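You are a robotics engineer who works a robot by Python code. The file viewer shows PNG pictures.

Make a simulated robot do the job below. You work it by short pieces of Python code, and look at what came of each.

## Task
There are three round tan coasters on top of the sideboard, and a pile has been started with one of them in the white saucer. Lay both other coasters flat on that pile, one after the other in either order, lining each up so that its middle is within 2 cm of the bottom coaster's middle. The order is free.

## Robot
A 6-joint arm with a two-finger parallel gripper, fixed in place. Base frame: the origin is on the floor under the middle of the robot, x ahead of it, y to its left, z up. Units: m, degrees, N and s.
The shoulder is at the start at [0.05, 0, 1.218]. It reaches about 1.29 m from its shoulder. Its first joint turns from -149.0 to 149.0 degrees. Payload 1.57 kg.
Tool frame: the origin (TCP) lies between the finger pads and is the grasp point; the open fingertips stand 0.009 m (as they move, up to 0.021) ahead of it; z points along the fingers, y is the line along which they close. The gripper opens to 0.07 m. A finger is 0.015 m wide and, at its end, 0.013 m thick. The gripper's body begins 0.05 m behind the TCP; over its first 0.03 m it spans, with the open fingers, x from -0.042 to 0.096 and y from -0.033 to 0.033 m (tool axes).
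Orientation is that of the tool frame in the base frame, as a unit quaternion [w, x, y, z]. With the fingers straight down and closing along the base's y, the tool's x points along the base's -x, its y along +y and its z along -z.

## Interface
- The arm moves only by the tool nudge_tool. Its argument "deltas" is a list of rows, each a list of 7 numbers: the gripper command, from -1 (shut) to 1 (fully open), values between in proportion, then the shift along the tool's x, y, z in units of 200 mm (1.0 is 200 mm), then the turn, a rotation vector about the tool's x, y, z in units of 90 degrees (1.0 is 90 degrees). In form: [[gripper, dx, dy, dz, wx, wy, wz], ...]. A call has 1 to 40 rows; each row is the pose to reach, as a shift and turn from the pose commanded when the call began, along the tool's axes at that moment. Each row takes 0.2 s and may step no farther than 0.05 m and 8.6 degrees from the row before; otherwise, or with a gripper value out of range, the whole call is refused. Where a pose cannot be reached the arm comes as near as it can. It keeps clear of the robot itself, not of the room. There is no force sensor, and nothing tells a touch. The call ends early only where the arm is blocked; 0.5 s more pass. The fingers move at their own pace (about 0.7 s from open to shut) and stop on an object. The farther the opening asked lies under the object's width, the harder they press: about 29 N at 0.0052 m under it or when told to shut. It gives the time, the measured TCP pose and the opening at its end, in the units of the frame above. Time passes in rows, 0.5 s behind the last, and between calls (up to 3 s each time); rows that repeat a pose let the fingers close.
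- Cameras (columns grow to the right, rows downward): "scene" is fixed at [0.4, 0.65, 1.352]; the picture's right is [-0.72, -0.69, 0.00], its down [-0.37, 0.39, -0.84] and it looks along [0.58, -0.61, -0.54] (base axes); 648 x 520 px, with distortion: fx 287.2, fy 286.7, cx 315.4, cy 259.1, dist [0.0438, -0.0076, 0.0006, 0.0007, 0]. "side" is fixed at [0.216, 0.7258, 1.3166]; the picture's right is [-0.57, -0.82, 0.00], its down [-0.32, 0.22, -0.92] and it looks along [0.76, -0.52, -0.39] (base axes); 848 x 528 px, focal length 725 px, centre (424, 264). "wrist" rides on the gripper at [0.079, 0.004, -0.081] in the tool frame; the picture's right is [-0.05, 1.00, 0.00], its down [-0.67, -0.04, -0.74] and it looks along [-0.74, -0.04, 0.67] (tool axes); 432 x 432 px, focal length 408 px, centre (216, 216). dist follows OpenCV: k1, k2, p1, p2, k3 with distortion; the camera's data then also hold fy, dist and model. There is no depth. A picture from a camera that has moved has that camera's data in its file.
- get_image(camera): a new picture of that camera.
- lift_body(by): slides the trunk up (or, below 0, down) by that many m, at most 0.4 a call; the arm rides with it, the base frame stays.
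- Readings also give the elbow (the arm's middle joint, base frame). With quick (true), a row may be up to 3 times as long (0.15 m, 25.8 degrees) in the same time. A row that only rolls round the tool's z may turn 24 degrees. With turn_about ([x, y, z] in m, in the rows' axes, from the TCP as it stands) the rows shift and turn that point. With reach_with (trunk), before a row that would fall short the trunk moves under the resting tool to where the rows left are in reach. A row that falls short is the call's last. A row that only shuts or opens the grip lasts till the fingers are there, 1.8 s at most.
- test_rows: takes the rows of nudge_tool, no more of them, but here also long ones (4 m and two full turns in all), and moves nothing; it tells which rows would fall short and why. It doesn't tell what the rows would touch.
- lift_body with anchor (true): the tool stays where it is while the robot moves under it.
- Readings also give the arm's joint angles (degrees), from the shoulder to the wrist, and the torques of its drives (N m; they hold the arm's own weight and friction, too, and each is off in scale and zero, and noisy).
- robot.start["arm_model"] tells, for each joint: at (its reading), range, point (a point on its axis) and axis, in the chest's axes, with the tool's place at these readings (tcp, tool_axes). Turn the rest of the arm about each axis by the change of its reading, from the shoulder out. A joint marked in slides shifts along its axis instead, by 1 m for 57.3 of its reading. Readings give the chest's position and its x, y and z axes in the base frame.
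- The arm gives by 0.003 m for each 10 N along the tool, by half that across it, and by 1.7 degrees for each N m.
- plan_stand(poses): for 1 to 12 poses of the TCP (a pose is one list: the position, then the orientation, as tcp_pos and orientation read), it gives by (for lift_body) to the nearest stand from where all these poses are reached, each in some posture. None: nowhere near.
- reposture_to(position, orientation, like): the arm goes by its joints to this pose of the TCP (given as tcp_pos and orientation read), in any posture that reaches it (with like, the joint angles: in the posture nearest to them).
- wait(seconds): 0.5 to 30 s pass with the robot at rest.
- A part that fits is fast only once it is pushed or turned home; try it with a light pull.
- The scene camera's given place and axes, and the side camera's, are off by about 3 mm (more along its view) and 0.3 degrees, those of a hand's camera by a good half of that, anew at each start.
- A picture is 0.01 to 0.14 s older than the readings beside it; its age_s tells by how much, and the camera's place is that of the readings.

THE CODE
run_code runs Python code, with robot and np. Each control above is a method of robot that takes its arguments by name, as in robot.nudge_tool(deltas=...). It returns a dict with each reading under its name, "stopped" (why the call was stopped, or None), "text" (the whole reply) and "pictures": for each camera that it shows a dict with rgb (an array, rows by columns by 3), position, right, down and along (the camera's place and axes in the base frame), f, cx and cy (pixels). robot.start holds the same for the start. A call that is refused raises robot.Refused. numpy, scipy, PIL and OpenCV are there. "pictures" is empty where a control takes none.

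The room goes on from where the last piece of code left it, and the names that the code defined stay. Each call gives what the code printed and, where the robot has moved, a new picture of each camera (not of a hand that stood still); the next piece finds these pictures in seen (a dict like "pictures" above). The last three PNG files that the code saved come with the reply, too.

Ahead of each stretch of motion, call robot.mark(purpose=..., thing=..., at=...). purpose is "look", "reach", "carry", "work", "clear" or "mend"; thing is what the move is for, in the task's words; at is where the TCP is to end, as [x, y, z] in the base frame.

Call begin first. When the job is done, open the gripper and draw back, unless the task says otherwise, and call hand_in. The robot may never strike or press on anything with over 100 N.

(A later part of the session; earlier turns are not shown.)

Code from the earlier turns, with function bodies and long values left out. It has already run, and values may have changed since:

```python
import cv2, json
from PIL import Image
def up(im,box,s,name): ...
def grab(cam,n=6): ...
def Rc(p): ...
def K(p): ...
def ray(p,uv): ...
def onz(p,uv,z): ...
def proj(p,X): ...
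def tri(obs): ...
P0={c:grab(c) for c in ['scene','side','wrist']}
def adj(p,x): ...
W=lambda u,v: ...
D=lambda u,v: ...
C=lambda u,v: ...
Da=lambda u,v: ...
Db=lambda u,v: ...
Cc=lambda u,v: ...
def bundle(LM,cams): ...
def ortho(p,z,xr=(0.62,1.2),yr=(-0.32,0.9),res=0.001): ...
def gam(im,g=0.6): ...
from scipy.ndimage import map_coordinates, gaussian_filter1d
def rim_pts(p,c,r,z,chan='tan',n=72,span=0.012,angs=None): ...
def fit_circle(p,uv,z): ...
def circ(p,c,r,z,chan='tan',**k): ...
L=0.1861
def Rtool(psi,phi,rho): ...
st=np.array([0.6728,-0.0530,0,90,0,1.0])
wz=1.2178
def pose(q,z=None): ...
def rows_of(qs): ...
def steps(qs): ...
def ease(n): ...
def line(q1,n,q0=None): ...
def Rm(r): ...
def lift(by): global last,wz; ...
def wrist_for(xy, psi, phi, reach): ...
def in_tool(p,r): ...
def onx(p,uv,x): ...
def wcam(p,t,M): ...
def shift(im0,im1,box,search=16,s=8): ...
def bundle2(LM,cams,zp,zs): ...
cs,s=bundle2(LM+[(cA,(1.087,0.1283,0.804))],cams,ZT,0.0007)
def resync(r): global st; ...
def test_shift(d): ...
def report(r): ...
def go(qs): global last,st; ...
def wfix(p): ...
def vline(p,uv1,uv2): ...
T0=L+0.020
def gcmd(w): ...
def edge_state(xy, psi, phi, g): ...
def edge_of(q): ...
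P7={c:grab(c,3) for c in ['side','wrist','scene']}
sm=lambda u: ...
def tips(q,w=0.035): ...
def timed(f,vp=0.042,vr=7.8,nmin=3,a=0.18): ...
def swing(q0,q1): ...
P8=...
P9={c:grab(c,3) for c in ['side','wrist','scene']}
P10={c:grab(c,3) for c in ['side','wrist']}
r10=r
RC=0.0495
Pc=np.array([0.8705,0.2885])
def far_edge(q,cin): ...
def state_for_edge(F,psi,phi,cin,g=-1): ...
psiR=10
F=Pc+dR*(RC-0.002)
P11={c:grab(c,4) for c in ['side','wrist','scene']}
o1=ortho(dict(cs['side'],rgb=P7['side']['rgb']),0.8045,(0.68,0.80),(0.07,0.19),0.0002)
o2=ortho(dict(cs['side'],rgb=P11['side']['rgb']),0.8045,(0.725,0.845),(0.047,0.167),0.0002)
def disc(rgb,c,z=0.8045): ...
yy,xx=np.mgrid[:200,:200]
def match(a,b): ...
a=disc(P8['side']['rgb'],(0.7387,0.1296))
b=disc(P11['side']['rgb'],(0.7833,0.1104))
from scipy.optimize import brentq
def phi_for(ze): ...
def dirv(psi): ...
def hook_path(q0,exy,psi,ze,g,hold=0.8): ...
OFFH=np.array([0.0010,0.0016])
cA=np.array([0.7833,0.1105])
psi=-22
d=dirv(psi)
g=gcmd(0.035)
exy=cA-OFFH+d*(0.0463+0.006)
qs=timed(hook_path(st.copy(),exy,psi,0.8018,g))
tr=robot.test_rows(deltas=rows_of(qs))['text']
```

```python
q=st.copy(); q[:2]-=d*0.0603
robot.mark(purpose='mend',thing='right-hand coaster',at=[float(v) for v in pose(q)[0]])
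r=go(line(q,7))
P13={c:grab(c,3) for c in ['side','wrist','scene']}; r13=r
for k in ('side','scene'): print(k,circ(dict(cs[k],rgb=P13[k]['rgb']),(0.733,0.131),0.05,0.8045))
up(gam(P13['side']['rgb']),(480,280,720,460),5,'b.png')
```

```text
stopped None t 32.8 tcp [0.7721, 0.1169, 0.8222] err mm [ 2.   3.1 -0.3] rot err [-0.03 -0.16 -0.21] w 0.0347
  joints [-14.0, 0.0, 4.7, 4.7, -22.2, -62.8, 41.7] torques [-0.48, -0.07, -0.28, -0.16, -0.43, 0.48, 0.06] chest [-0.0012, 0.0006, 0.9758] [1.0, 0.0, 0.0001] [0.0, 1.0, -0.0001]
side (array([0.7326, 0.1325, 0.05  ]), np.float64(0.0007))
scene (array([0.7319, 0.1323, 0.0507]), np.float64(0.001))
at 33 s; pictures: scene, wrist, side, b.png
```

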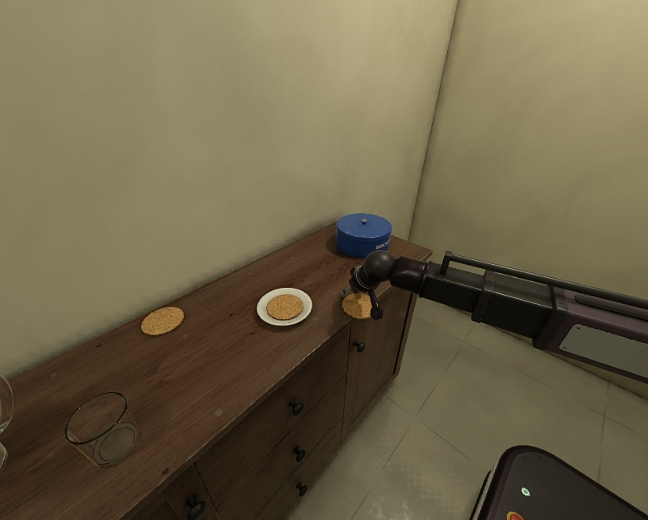

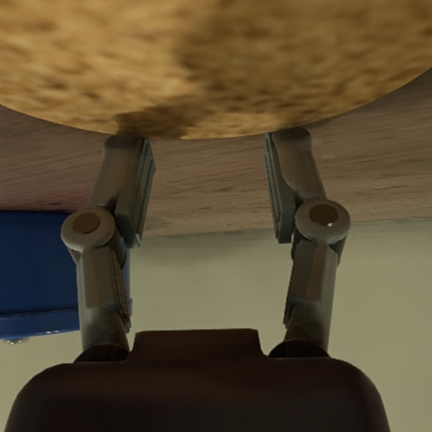

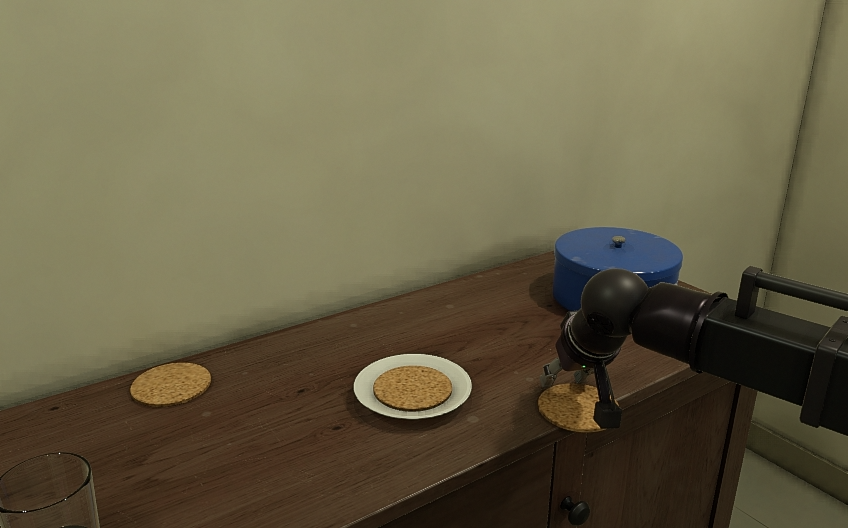

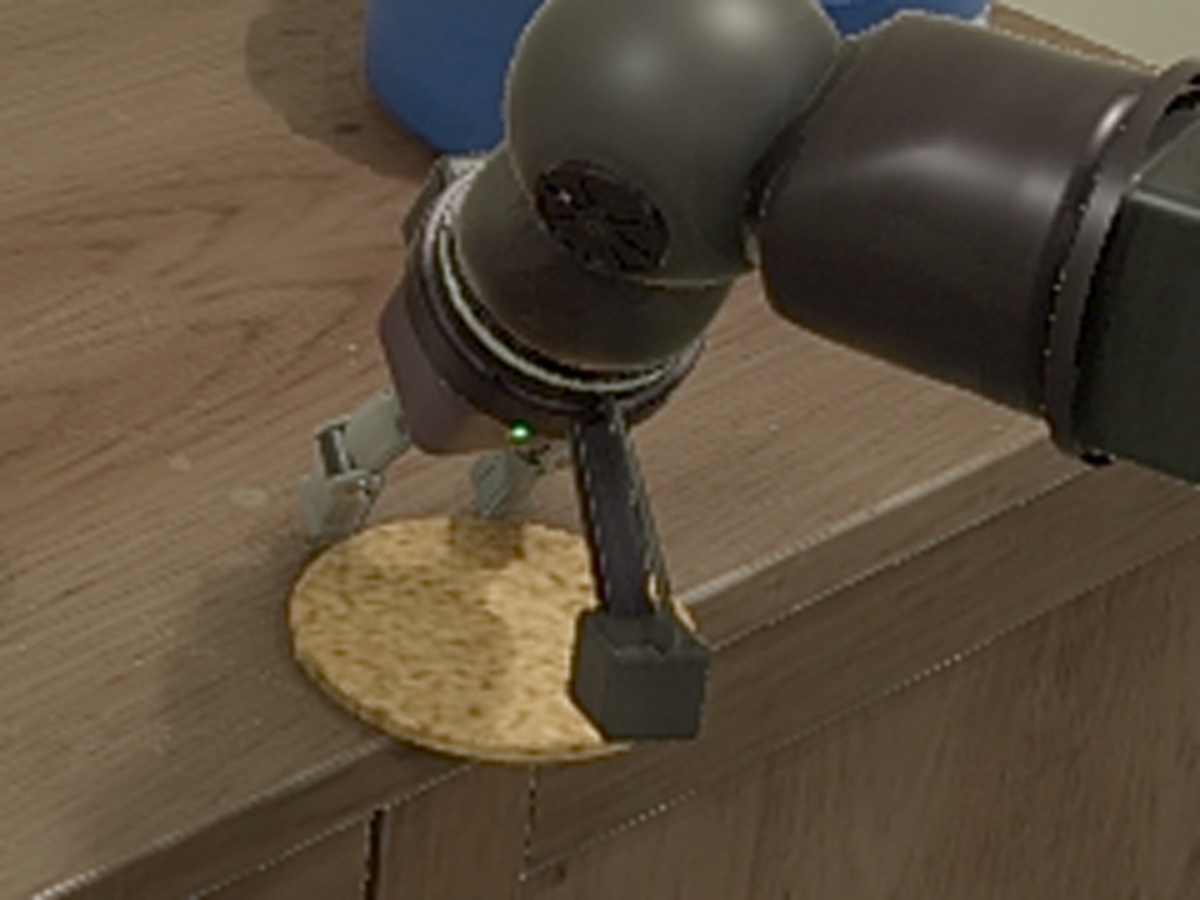

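```python
OFF=np.array([0.0023,0.0025])
def swing2(q0,q1):
    e0=edge_of(q0); e1=edge_of(q1); d0=dirv(q0[2])
    def f(u):
        q=q0+(q1-q0)*u; v=sm((u-0.06)/0.94)
        q[2]=q0[2]+(q1[2]-q0[2])*v; q[4]=q0[4]+(q1[4]-q0[4])*(0.5*v+0.5*u*min(1,u*4))
        tgt=e0[:2]+(e1[:2]-e0[:2])*u**2.2+d0*0.04*u*(1-u)
        q[:2]=0; q[:2]=tgt-edge_of(q)[:2]; return q
    return f
cA=np.array([0.7325,0.1325])
qpre=np.r_[cA-OFF-d*(0.0495+0.012+T0),psi,0,-90,g]
qs=timed(swing2(st.copy(),qpre)); print([round(np.hypot(q[0]-.05,q[1]),3) for q in qs]); print([np.round(edge_of(q),4) for q in qs[:4]])
tr=robot.test_rows(deltas=rows_of(qs))['text']; print(len(qs),steps(qs),tr)
robot.mark(purpose='reach',thing='right-hand coaster',at=[float(v) for v in np.r_[cA-d*0.042,0.803]])
if tr.startswith('every'):
    r=go(qs)
    p=grab('side',2); cc=circ(dict(cs['side'],rgb=p['rgb']),cA,0.05,0.8045); print(cc); P14={'side':p}
    tipd=np.linalg.norm(cc[0][:2]-(np.array(r['tcp_pos'])+Rm(r)@[0,0,0.021])[:2]); print(tipd)
    if tipd>0.056 and not r['stopped']:
        r=lift(0.8030-wz)
        P15={c:grab(c,3) for c in ['side','wrist']}; r15=r
        up(gam(P15['wrist']['rgb']),(0,0,432,432),3,'a.png')
```

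```text
[np.float64(0.639), np.float64(0.632), np.float64(0.624), np.float64(0.616), np.float64(0.608), np.float64(0.599), np.float64(0.59), np.float64(0.581), np.float64(0.572), np.float64(0.562), np.float64(0.552), np.float64(0.541), np.float64(0.529), np.float64(0.515), np.float64(0.502), np.float64(0.493), np.float64(0.49)]
[array([0.7757, 0.1116, 0.8043]), array([0.7773, 0.1109, 0.8116]), array([0.778 , 0.1105, 0.8211]), array([0.7774, 0.1106, 0.8301])]
17 (np.float64(0.0213798491230211), np.float64(7.726961299366383)) every row is in reach
stopped None t 36.7 tcp [0.656, 0.1631, 0.9772] err mm [1.4 2.6 1.2] rot err [ 0.09 -0.13 -0.26] w 0.0347
  joints [-28.3, 0.0, 0.4, 0.4, -90.0, -50.6, 0.1] torques [-0.08, -0.08, 0.31, 0.33, -1.13, -0.02, 0.03] chest [-0.0013, 0.0006, 0.9763] [1.0, 0.0, 0.0001] [0.0, 1.0, -0.0001]
(array([0.7325, 0.1324, 0.05  ]), np.float64(0.0004))
0.061449047875702045
stopped None t 39.1 tcp [0.6569, 0.1634, 0.8044] err mm [2.3 2.9 1.4] rot err [ 0.32 -0.18 -0.26] w 0.0347
  joints [-28.3, 0.0, 0.4, 0.4, -90.0, -50.6, 0.2] torques [-0.06, -0.08, -0.16, -0.02, -0.97, 0.01, -0.06] chest [0.0008, -0.0007, 0.8037] [1.0, 0.0, 0.0001] [0.0, 1.0, 0.0]
at 39 s; pictures: scene, wrist, side, a.png
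```

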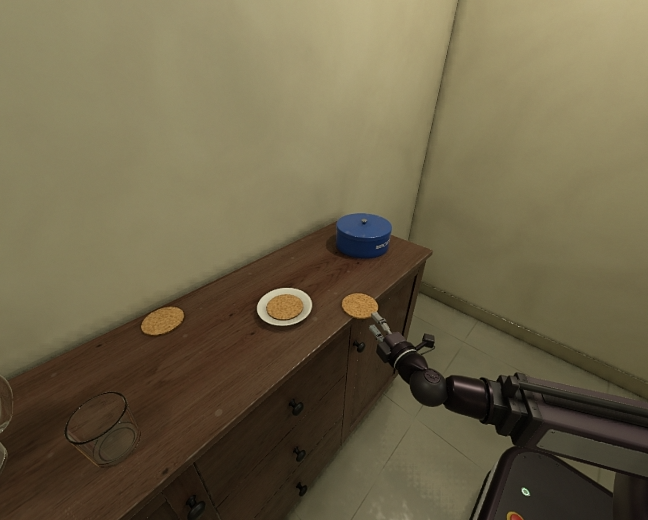

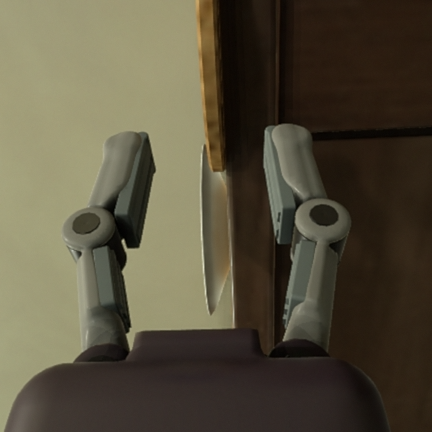

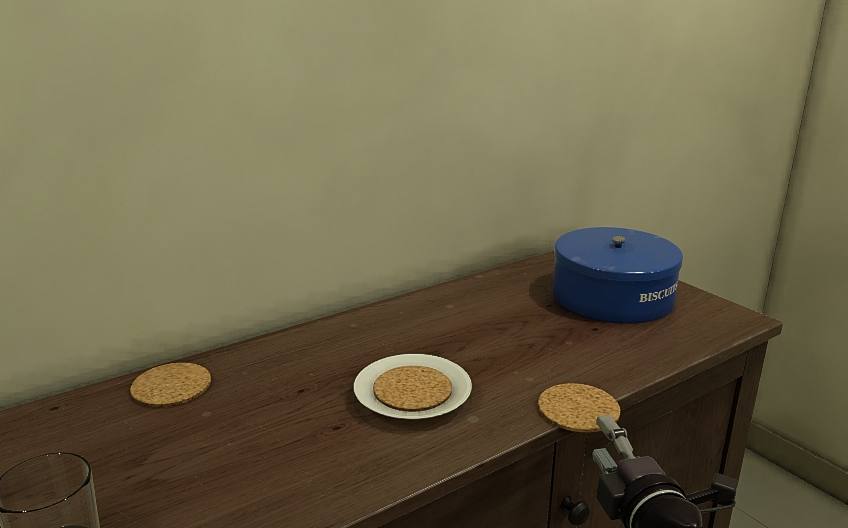

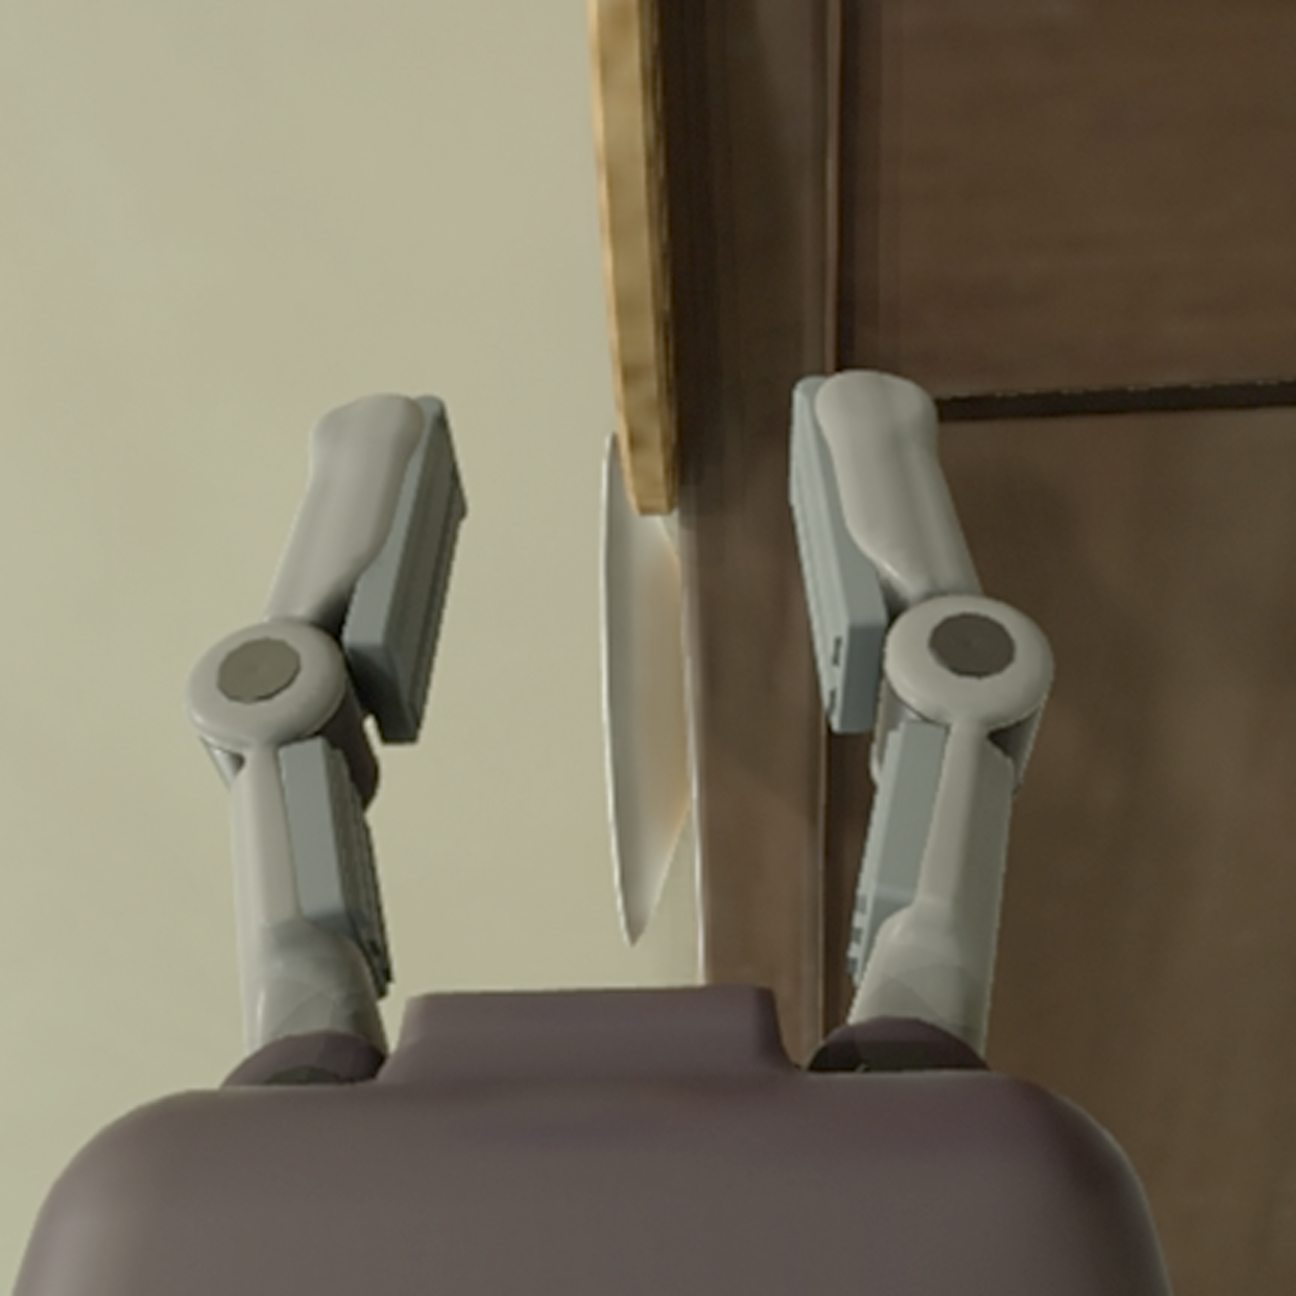

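```python
def tangent(rgb):
    # row of the coaster's near end between the pads, in the wrist picture
    im=rgb.astype(float); t=(im[...,0]-im[...,2])/(im.sum(2)+20)
    return t
adv=0.0385
q=st.copy(); q[:2]+=d*adv; q[3]=0.2
GH=gcmd(0.0035)
qs=line(q,5); qs[2][5]=gcmd(0.028); qs[3][5]=gcmd(0.020); qs[4][5]=gcmd(0.012); qc=q.copy(); qc[5]=GH
r=go(qs+[qc])
P16={c:grab(c,2) for c in ['wrist','side']}; r16=r
r=robot.wait(seconds=1.0); report(r)
P17={c:grab(c,2) for c in ['wrist','side']}
a=cv2.resize(gam(P16['wrist']['rgb'])[60:300,120:290],None,fx=4,fy=4,interpolation=cv2.INTER_CUBIC)
b=cv2.resize(gam(P17['wrist']['rgb'])[60:300,120:290],None,fx=4,fy=4,interpolation=cv2.INTER_CUBIC)
Image.fromarray(np.hstack([a,b])).save('a.png')
for P in (P15,P16,P17): print(circ(dict(cs['side'],rgb=P['side']['rgb']),cA,0.05,0.8045,angs=np.radians(np.arange(-130,120,4))))
up(gam(P17['side']['rgb']),(520,350,760,528),5,'b.png')
```

```text
stopped None t 40.9 tcp [0.6921, 0.1492, 0.8032] err mm [1.8 3.1 0.8] rot err [ 0.15  0.06 -0.33] w 0.006
  joints [-25.0, 0.0, 1.1, 1.1, -89.6, -47.2, -0.1] torques [0.03, -0.08, -0.36, -0.24, -0.95, 0.01, -0.05] chest [0.0008, -0.0007, 0.8037] [1.0, 0.0, 0.0001] [0.0, 1.0, 0.0]
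stopped None t 41.9 tcp [0.6921, 0.1492, 0.8032] err mm [1.8 3.1 0.8] rot err [ 0.15  0.06 -0.33] w 0.006
  joints [-25.0, 0.0, 1.1, 1.1, -89.6, -47.2, -0.1] torques [-0.01, -0.08, -0.04, 0.09, -1.01, 0.02, -0.01] chest [0.0008, -0.0007, 0.8037] [1.0, 0.0, 0.0001] [0.0, 1.0, 0.0]
(array([0.7325, 0.1323, 0.05  ]), np.float64(0.0003))
(array([0.7329, 0.1323, 0.0499]), np.float64(0.0003))
(array([0.7327, 0.1322, 0.0499]), np.float64(0.0003))
at 42 s; pictures: scene, wrist, side, a.png, b.png
```

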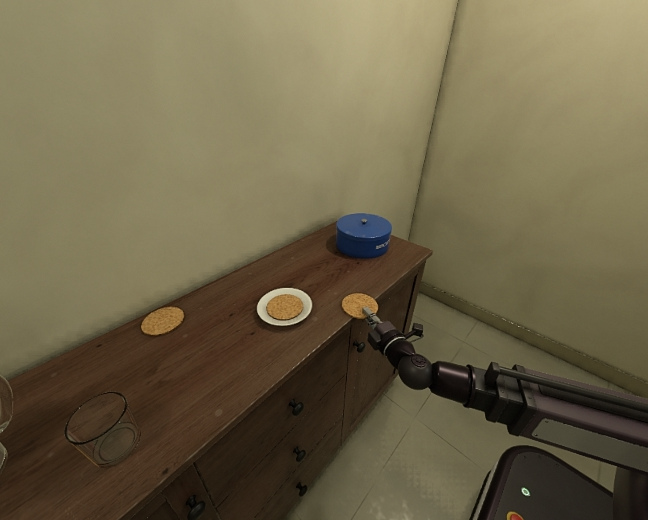

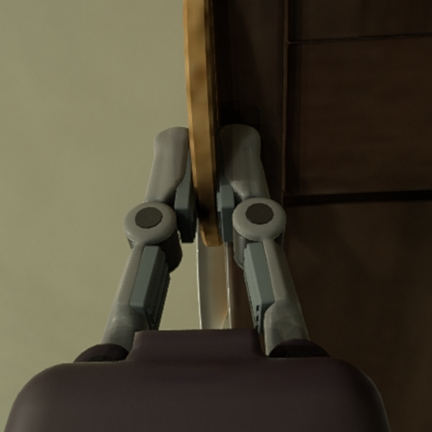

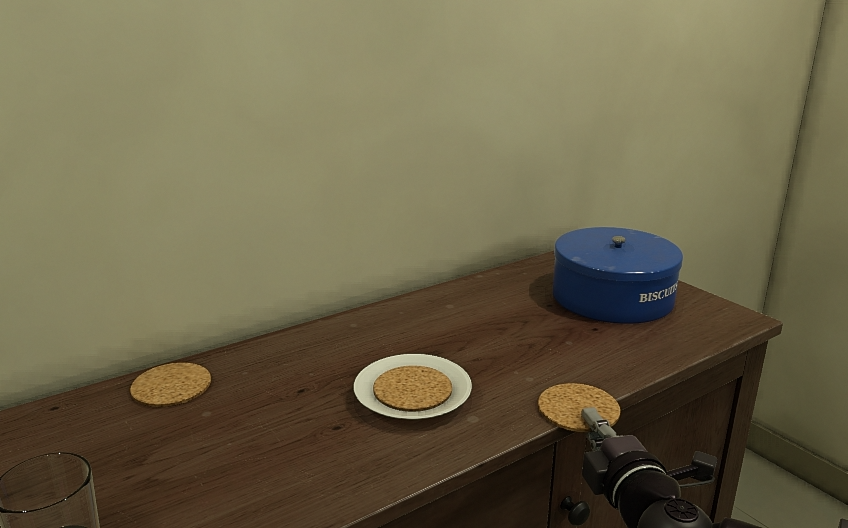

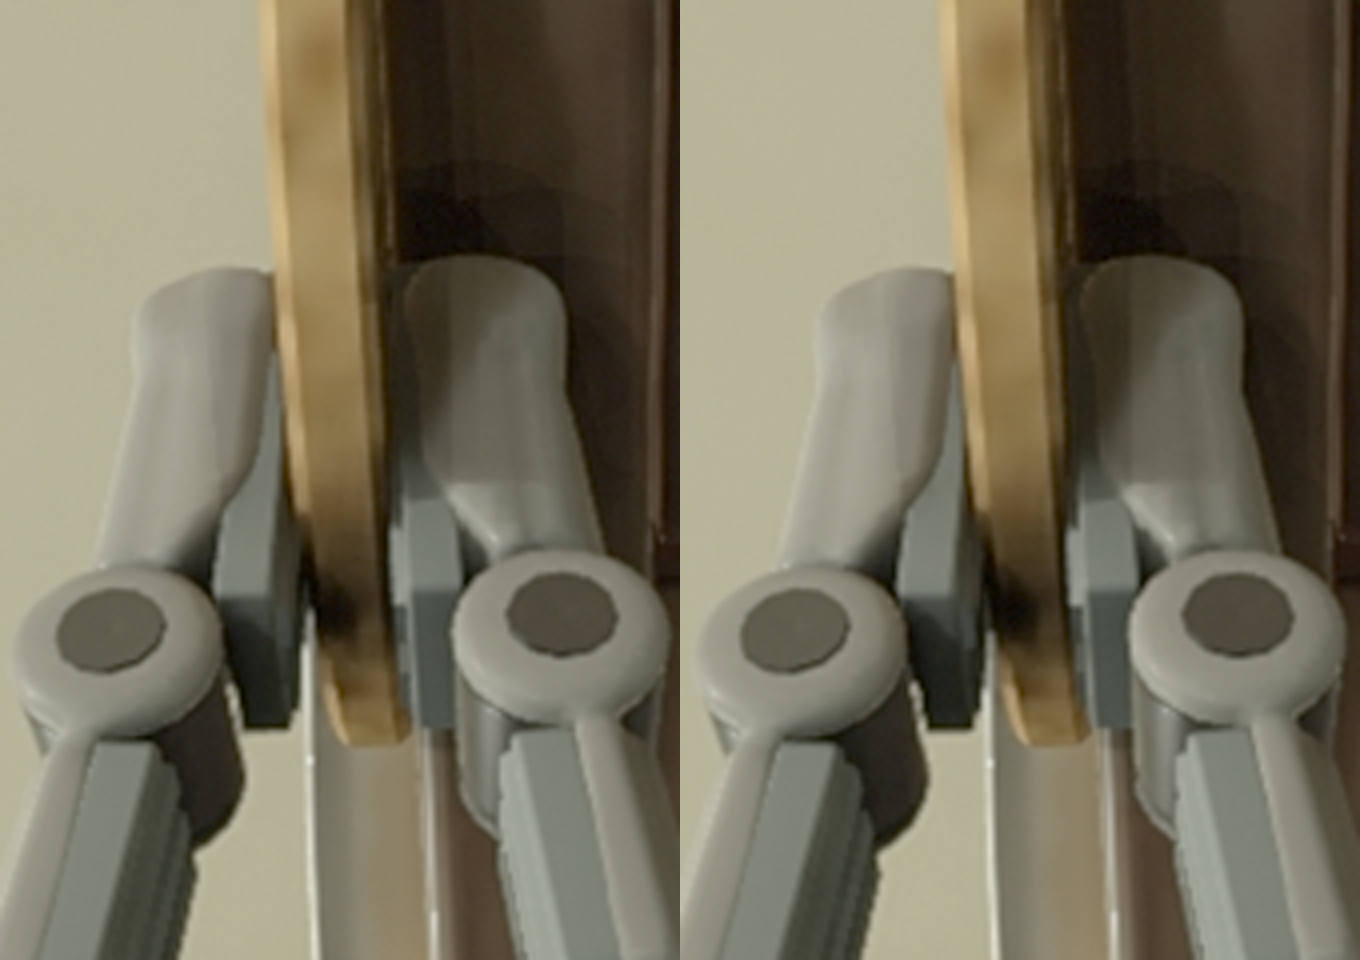

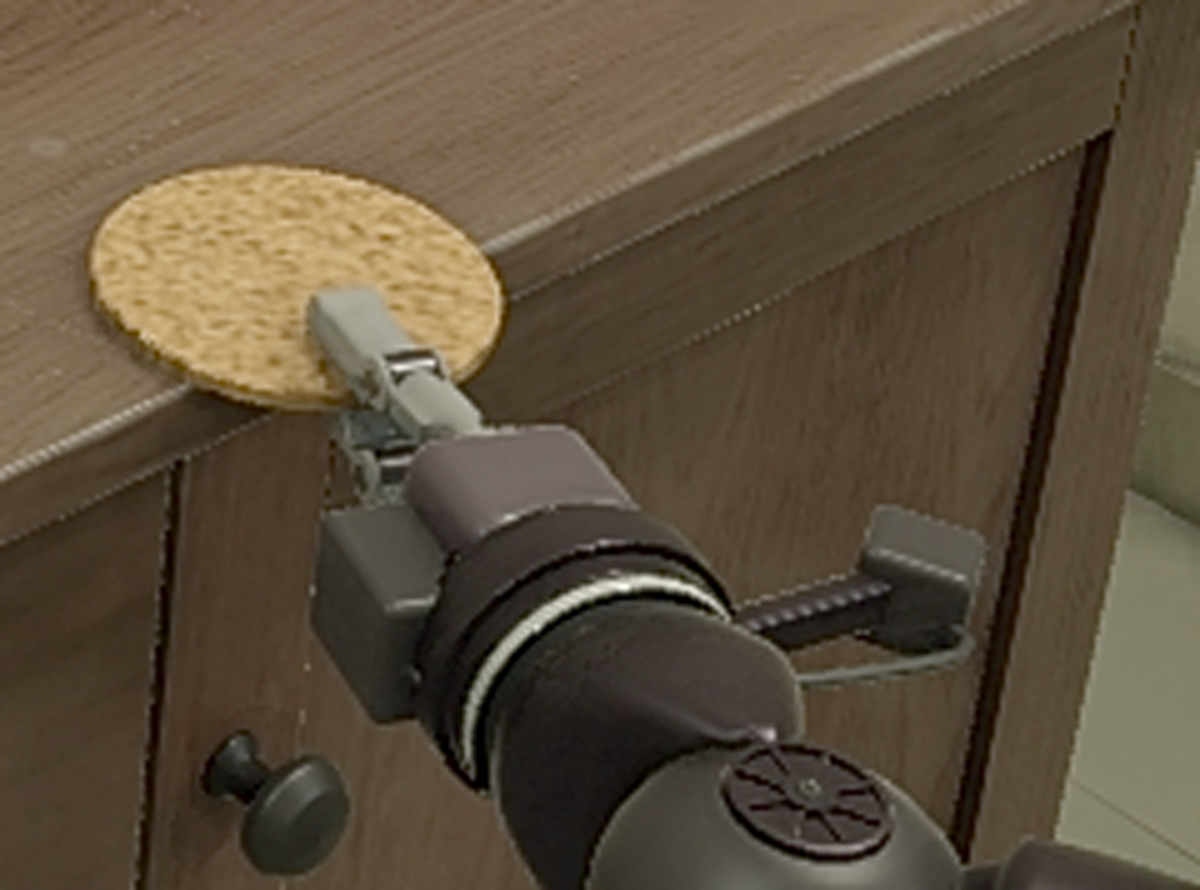

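```python
q0=st.copy(); qs=[]
for ph,a_ in [(-0.8,0),(-3,0),(-5.6,0.002),(-7.3,0.009),(-8,0.020),(-8.2,0.028),(-8.2,0.031)]:
    q=q0.copy(); q[3]=ph; q[:2]+=d*a_; qs.append(q)
robot.mark(purpose='carry',thing='right-hand coaster',at=[0.828,0.281,0.873])
r=go(qs)
P18={c:grab(c,2) for c in ['wrist','side']}; r18=r
def pair(Pa,Pb,name='a.png'):
    a=cv2.resize(gam(Pa['wrist']['rgb'])[0:300,120:290],None,fx=4,fy=4,interpolation=cv2.INTER_CUBIC)
    b=cv2.resize(gam(Pb['wrist']['rgb'])[0:300,120:290],None,fx=4,fy=4,interpolation=cv2.INTER_CUBIC)
    Image.fromarray(np.hstack([a,b])).save(name)
pair(P17,P18)
```

```text
stopped None t 43.6 tcp [0.7195, 0.1384, 0.8311] err mm [2.2 3.2 1.6] rot err [-0.23  0.18 -0.21] w 0.006
  joints [-22.6, 0.0, 1.7, 1.7, -101.4, -45.3, 7.9] torques [0.48, -0.11, 0.23, 0.39, -1.07, -0.1, 0.03] chest [0.0008, -0.0007, 0.8037] [1.0, 0.0, 0.0001] [0.0, 1.0, 0.0]
at 44 s; pictures: scene, wrist, side, a.png
```

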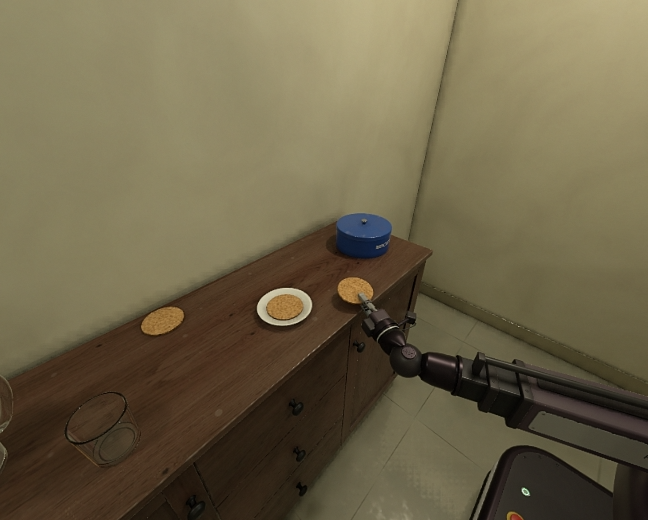

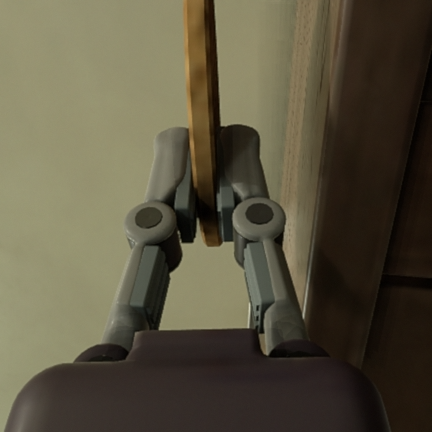

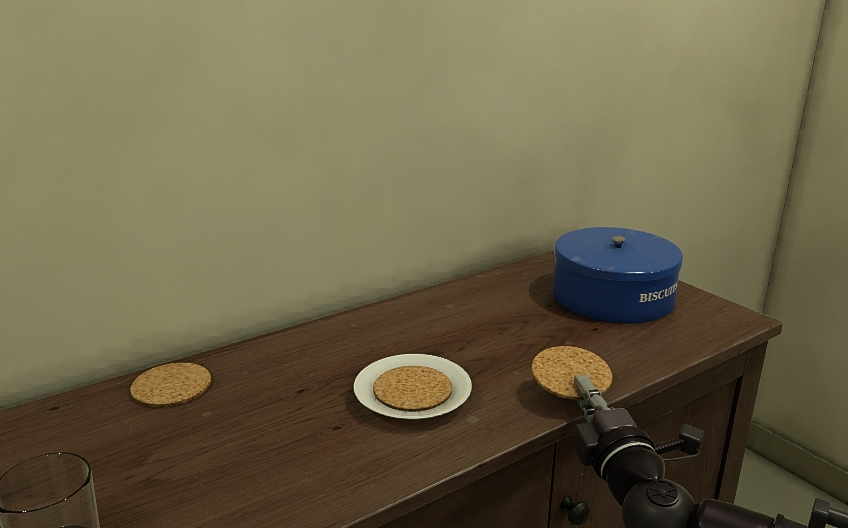

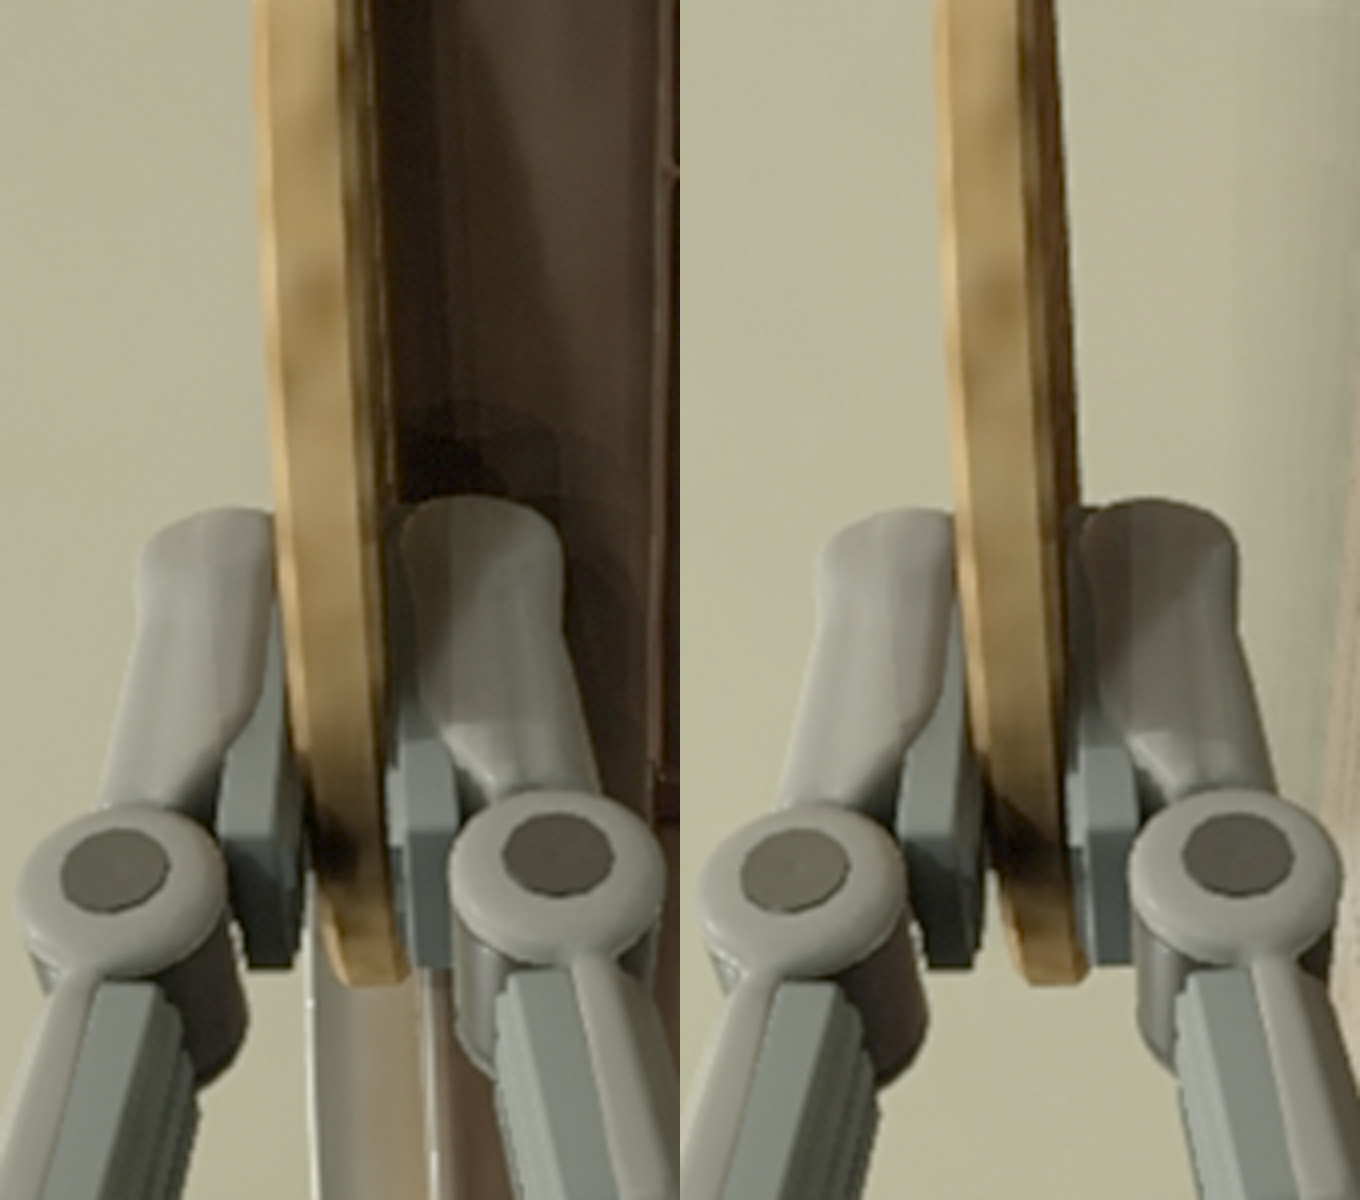

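```python
def rim_row(p):
    im=p['rgb'].astype(float)[:,203:214].mean(1); t=(im[:,0]-im[:,2])/(im.sum(1)+30)
    g_=gaussian_filter1d(t,1,order=1); return 190+int(np.argmin(g_[190:275]))
cin=np.array([0.0005,0,0.0436]); print('centre in tool',Rm(r16).T@(np.r_[0.7327,0.1322,0.802]-np.array(r16['tcp_pos'])))
row0=rim_row(P18['wrist']); print(row0)
r=lift(0.05); p=grab('wrist',1); print(rim_row(p))
ok=r['gripper_width']>0.004 and abs(rim_row(p)-row0)<3
if ok:
    r=lift(0.976-wz); p=grab('wrist',1); print(rim_row(p)); ok=r['gripper_width']>0.004 and abs(rim_row(p)-row0)<3
if ok:
    q0=st.copy(); q1=state_for_edge(F,psiR,29.5,cin,GH); print(q1,far_edge(q1,cin))
    qs=timed(lambda u:q0+(q1-q0)*u,vp=0.033,vr=6); tr=robot.test_rows(deltas=rows_of(qs))['text']; print(len(qs),steps(qs),tr)
    if tr.startswith('every'):
        r=go(qs)
        P19={c:grab(c,4) for c in ['side','wrist','scene']}; r19=r; print(rim_row(P19['wrist']))
        up(gam(P19['wrist']['rgb']),(0,0,432,432),3,'a.png')
        up(gam(P19['side']['rgb']),(340,280,560,440),6,'b.png')
```

```text
centre in tool [0.0003 0.001  0.044 ]
246
stopped None t 44.8 tcp [0.7182, 0.1363, 0.8799] err mm [0.9 1.1 0.4] rot err [-0.23  0.18 -0.21] w 0.006
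  joints [-22.6, 0.0, 1.7, 1.7, -101.5, -45.4, 7.9] torques [-0.09, -0.09, -0.08, 0.05, -1.09, -0.2, 0.03] chest [0.0002, 0.0005, 0.8541] [1.0, 0.0, 0.0001] [0.0, 1.0, -0.0001]
246
stopped None t 46.7 tcp [0.7184, 0.1374, 1.0032] err mm [1.1 2.2 0.7] rot err [ 0.02 -0.05 -0.14] w 0.006
  joints [-22.6, 0.0, 1.7, 1.7, -101.6, -45.5, 8.2] torques [-0.2, -0.09, 0.12, 0.25, -1.08, -0.24, 0.03] chest [-0.0004, 0.0004, 0.9775] [1.0, 0.0, 0.0001] [0.0, 1.0, 0.0]
246
[  0.6769   0.2528  10.      29.5    -90.      -0.9   ] [0.9173 0.2967 0.8362]
11 (np.float64(0.02791950227881556), np.float64(5.481738499614877)) every row is in reach
stopped None t 49.3 tcp [0.8381, 0.2822, 0.8846] err mm [1.7 1.3 0.2] rot err [-0.05  0.02 -0.26] w 0.006
  joints [-22.2, 0.0, 5.7, 5.7, -20.9, -31.8, -65.8] torques [0.65, -0.07, -0.31, -0.19, -0.21, 1.03, -0.06] chest [-0.0003, 0.0005, 0.9776] [1.0, 0.0, 0.0] [0.0, 1.0, -0.0001]
240
at 49 s; pictures: scene, wrist, side, a.png, b.png
```

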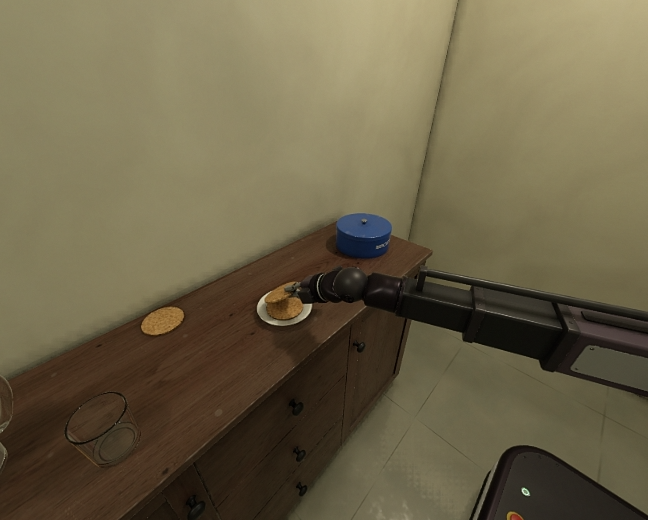

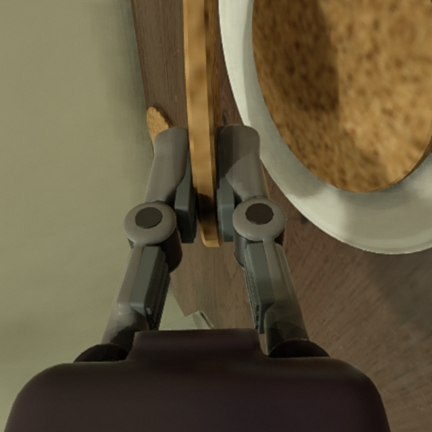

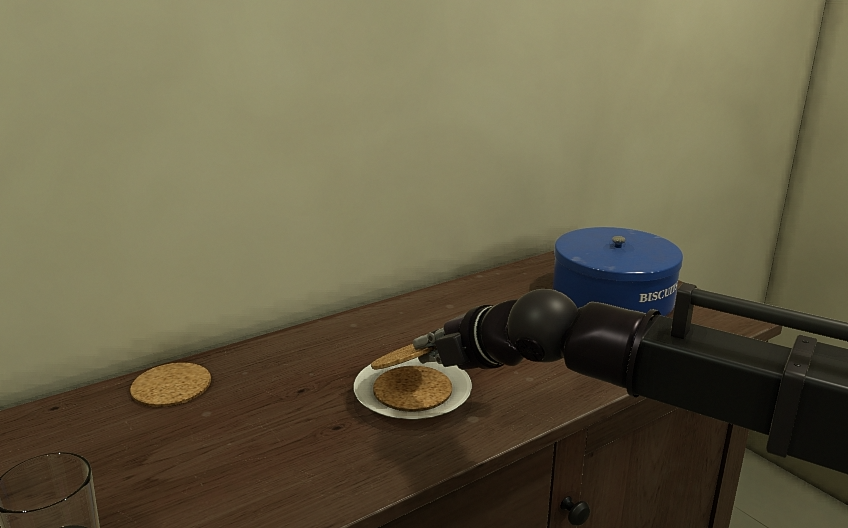

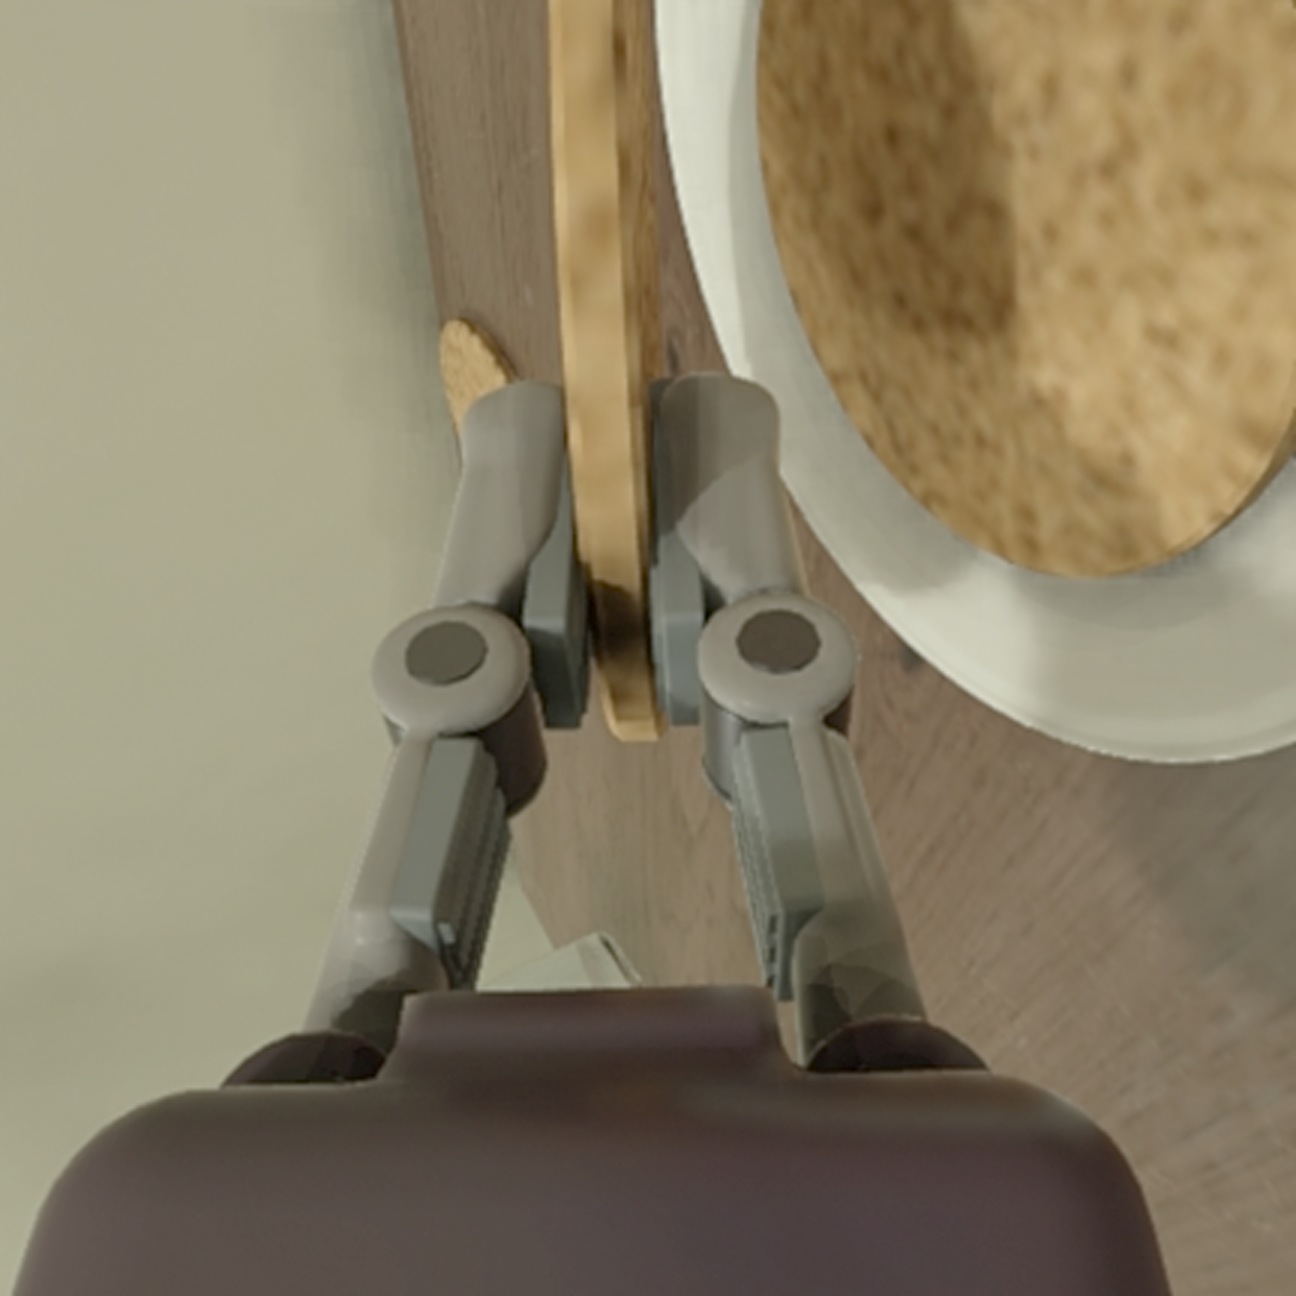

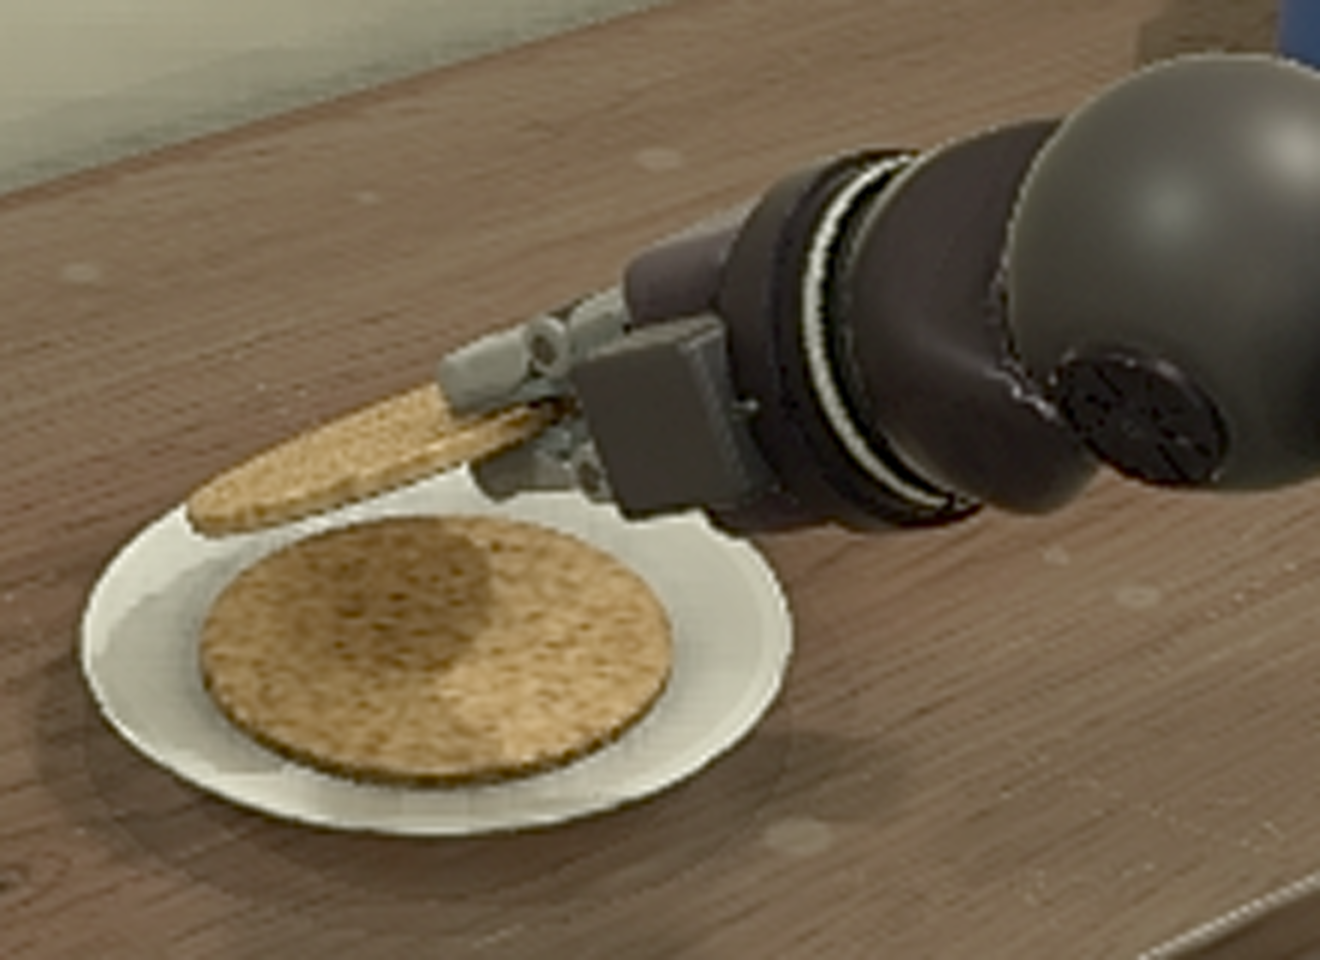

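```python
w19=wfix(P19['wrist']); w19b=wcam(P19['wrist'],np.array(r19['tcp_pos']),Rm(r19)); p_,M_=pose(st); w19c=wcam(P19['wrist'],p_+np.r_[OFF,0],M_)
print(w19['position'],w19b['position'],w19c['position'])
def edge_refine(p,uvs,chan,half=6):
    im=p['rgb'].astype(float); f={'b':im[...,2]/(im[...,0]+10),'w':im[...,2]}[chan]
    uvs=np.array(uvs); out=[]
    for i,uv in enumerate(uvs):
        t=uvs[min(i+1,len(uvs)-1)]-uvs[max(i-1,0)]; n=np.array([-t[1],t[0]])/np.linalg.norm(t)
        s_=np.linspace(-half,half,8*half+1); pts=uv+s_[:,None]*n
        v=map_coordinates(f,[pts[:,1]-.5,pts[:,0]-.5],order=1,mode='nearest'); g_=np.abs(gaussian_filter1d(v,3,order=1)); out.append(pts[np.argmax(g_)])
    return np.array(out)
pile=edge_refine(w19,[W(760,10),W(757,90),W(765,190),W(790,290),W(830,385),W(880,460),W(950,525),W(1020,563),W(1100,576),W(1170,560),W(1230,516)],'b',3)
rim=edge_refine(w19,[W(657,20),W(665,130),W(690,250),W(725,350),W(800,505),W(880,620),W(960,685),W(1050,735),W(1170,762),W(1280,745)],'w',3)
for z in (0.810,0.812,0.814,0.816,0.818):
    print(z,[fit_circle(w_,pile,z)[0] for w_ in (w19,w19c)],circ(dict(cs['side'],rgb=P0['side']['rgb']),Pc,0.049,z)[0])
for z in (0.818,0.820,0.822): print('rim',z,[fit_circle(w_,rim,z)[0] for w_ in (w19,w19c)],circ(dict(cs['side'],rgb=P0['side']['rgb']),Pc,0.075,z,'white')[0])
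```

```text
[0.7791 0.1919 0.9184] [0.7795 0.1912 0.9184] [0.7805 0.1921 0.9181]
0.81 [array([0.8754, 0.2939, 0.0525]), array([0.8769, 0.2948, 0.0526])] [0.8773 0.2836 0.049 ]
0.812 [array([0.8736, 0.2921, 0.0515]), array([0.8751, 0.2929, 0.0517])] [0.8747 0.2854 0.0488]
0.814 [array([0.8718, 0.2902, 0.0505]), array([0.8733, 0.291 , 0.0507])] [0.8721 0.2871 0.0486]
0.816 [array([0.87  , 0.2883, 0.0496]), array([0.8715, 0.2891, 0.0497])] [0.8695 0.2889 0.0484]
0.818 [array([0.8683, 0.2864, 0.0486]), array([0.8697, 0.2872, 0.0487])] [0.8669 0.2906 0.0482]
rim 0.818 [array([0.8711, 0.2907, 0.0745]), array([0.8727, 0.2914, 0.0748])] [0.8729 0.2863 0.0752]
rim 0.82 [array([0.8692, 0.2887, 0.073 ]), array([0.8709, 0.2894, 0.0733])] [0.8703 0.2881 0.0749]
rim 0.822 [array([0.8674, 0.2868, 0.0715]), array([0.869 , 0.2875, 0.0718])] [0.8676 0.2899 0.0746]
at 49 s; pictures: none, as the robot has not moved
```

```python
def lay_rows(Pc,zp,psi,cin,ghold,w=0.024,htip=0.014,inside=0.002,s_end=-0.005):
    dR=dirv(psi); F=np.array(Pc)+dR*(RC-inside); T=L+0.021; s0=0.0205-(cin[2]-RC)
    th0=brentq(lambda ph: far_edge(np.array([0,0,psi,ph,-90,0.]),cin)[2]-(zp+0.0004),10,60)
    phf=brentq(lambda ph: wz-T*np.sin(np.radians(ph))-w/2*np.cos(np.radians(ph))-(zp+htip),10,70)
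    qa=state_for_edge(F,psi,th0,cin,ghold)
    def q_at(ph,s_,ww):
        c,s=np.cos(np.radians(ph)),np.sin(np.radians(ph))
        Nz=wz-(T-max(s_,0))*s-ww/2*c-zp; th=np.arcsin(Nz/(2*RC)); Nx=-2*RC*np.cos(th)
        wx=Nx-(T-s_)*c+ww/2*s
        lat=np.array([dR[1],-dR[0]])*cin[0]
        return np.r_[F-OFF-lat+dR*wx,psi,ph,-90,gcmd(ww)]
    ph0=st[3]
    down=[state_for_edge(F,psi,ph0+(th0-ph0)*u,cin,ghold) for u in (0.35,0.75,0.95,1.0)]
    qo=qa.copy(); qo[5]=gcmd(0.012)
    rel=[qo,q_at(th0+0.12*(phf-th0),s0,0.018),q_at(th0+0.38*(phf-th0),s0-0.001,w),q_at(th0+0.68*(phf-th0),s0-0.003,w),q_at(th0+0.92*(phf-th0),s0-0.007,w)]
    rel+=[q_at(phf,s_,w) for s_ in np.linspace(s0-0.013,s_end,4)]
    print('th0',th0,'phf',phf); return down,rel
Pc=np.array([0.870,0.2885]); OFF=np.array([0.0018,0.0018])
down,rel=lay_rows(Pc,0.8165,psiR,cin,GH)
for q in down+rel: print(np.round(q,4),np.round(pose(q)[0],4))
print(steps(down+rel))
r=go(down+rel)
P20={c:grab(c,3) for c in ['side','wrist','scene']}; r20=r
up(gam(P20['wrist']['rgb']),(0,0,432,432),3,'a.png')
up(gam(P20['side']['rgb']),(340,280,560,440),6,'b.png')
```

```text
th0 34.18331854873641 phf 41.22186325409632
[  0.6809   0.2542  10.      31.1392 -90.      -0.9   ] [0.8378 0.2818 0.8798]
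[  0.6858   0.255   10.      33.0125 -90.      -0.9   ] [0.8395 0.2821 0.8746]
[  0.6883   0.2555  10.      33.9492 -90.      -0.9   ] [0.8403 0.2823 0.8721]
[  0.6889   0.2556  10.      34.1833 -90.      -0.9   ] [0.8405 0.2823 0.8714]
[  0.6889   0.2556  10.      34.1833 -90.      -0.6571] [0.8405 0.2823 0.8714]
[  0.6892   0.2556  10.      35.0279 -90.      -0.4857] [0.8393 0.2821 0.8692]
[  0.69     0.2558  10.      36.858  -90.      -0.3143] [0.8367 0.2816 0.8644]
[  0.6903   0.2558  10.      38.9695 -90.      -0.3143] [0.8328 0.281  0.859 ]
[  0.6889   0.2556  10.      40.6588 -90.      -0.3143] [0.8279 0.2801 0.8547]
[  0.6843   0.2548  10.      41.2219 -90.      -0.3143] [0.8222 0.2791 0.8534]
[  0.6789   0.2538  10.      41.2219 -90.      -0.3143] [0.8168 0.2781 0.8534]
[  0.6737   0.2529  10.      41.2219 -90.      -0.3143] [0.8116 0.2772 0.8534]
[  0.6691   0.2521  10.      41.2219 -90.      -0.3143] [0.8069 0.2764 0.8534]
(np.float64(0.006666853273602835), np.float64(2.111563411607962))
stopped None t 52.5 tcp [0.8091, 0.2786, 0.8533] err mm [ 2.2  2.2 -0.1] rot err [ 0.06  0.16 -0.34] w 0.0241
  joints [-22.3, 0.0, 5.5, 5.5, -13.9, -42.8, -71.3] torques [0.22, -0.09, -0.05, 0.04, -0.15, 0.99, -0.05] chest [-0.0003, 0.0004, 0.9776] [1.0, 0.0, 0.0] [0.0, 1.0, 0.0]
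at 52 s; pictures: scene, wrist, side, a.png, b.png
```

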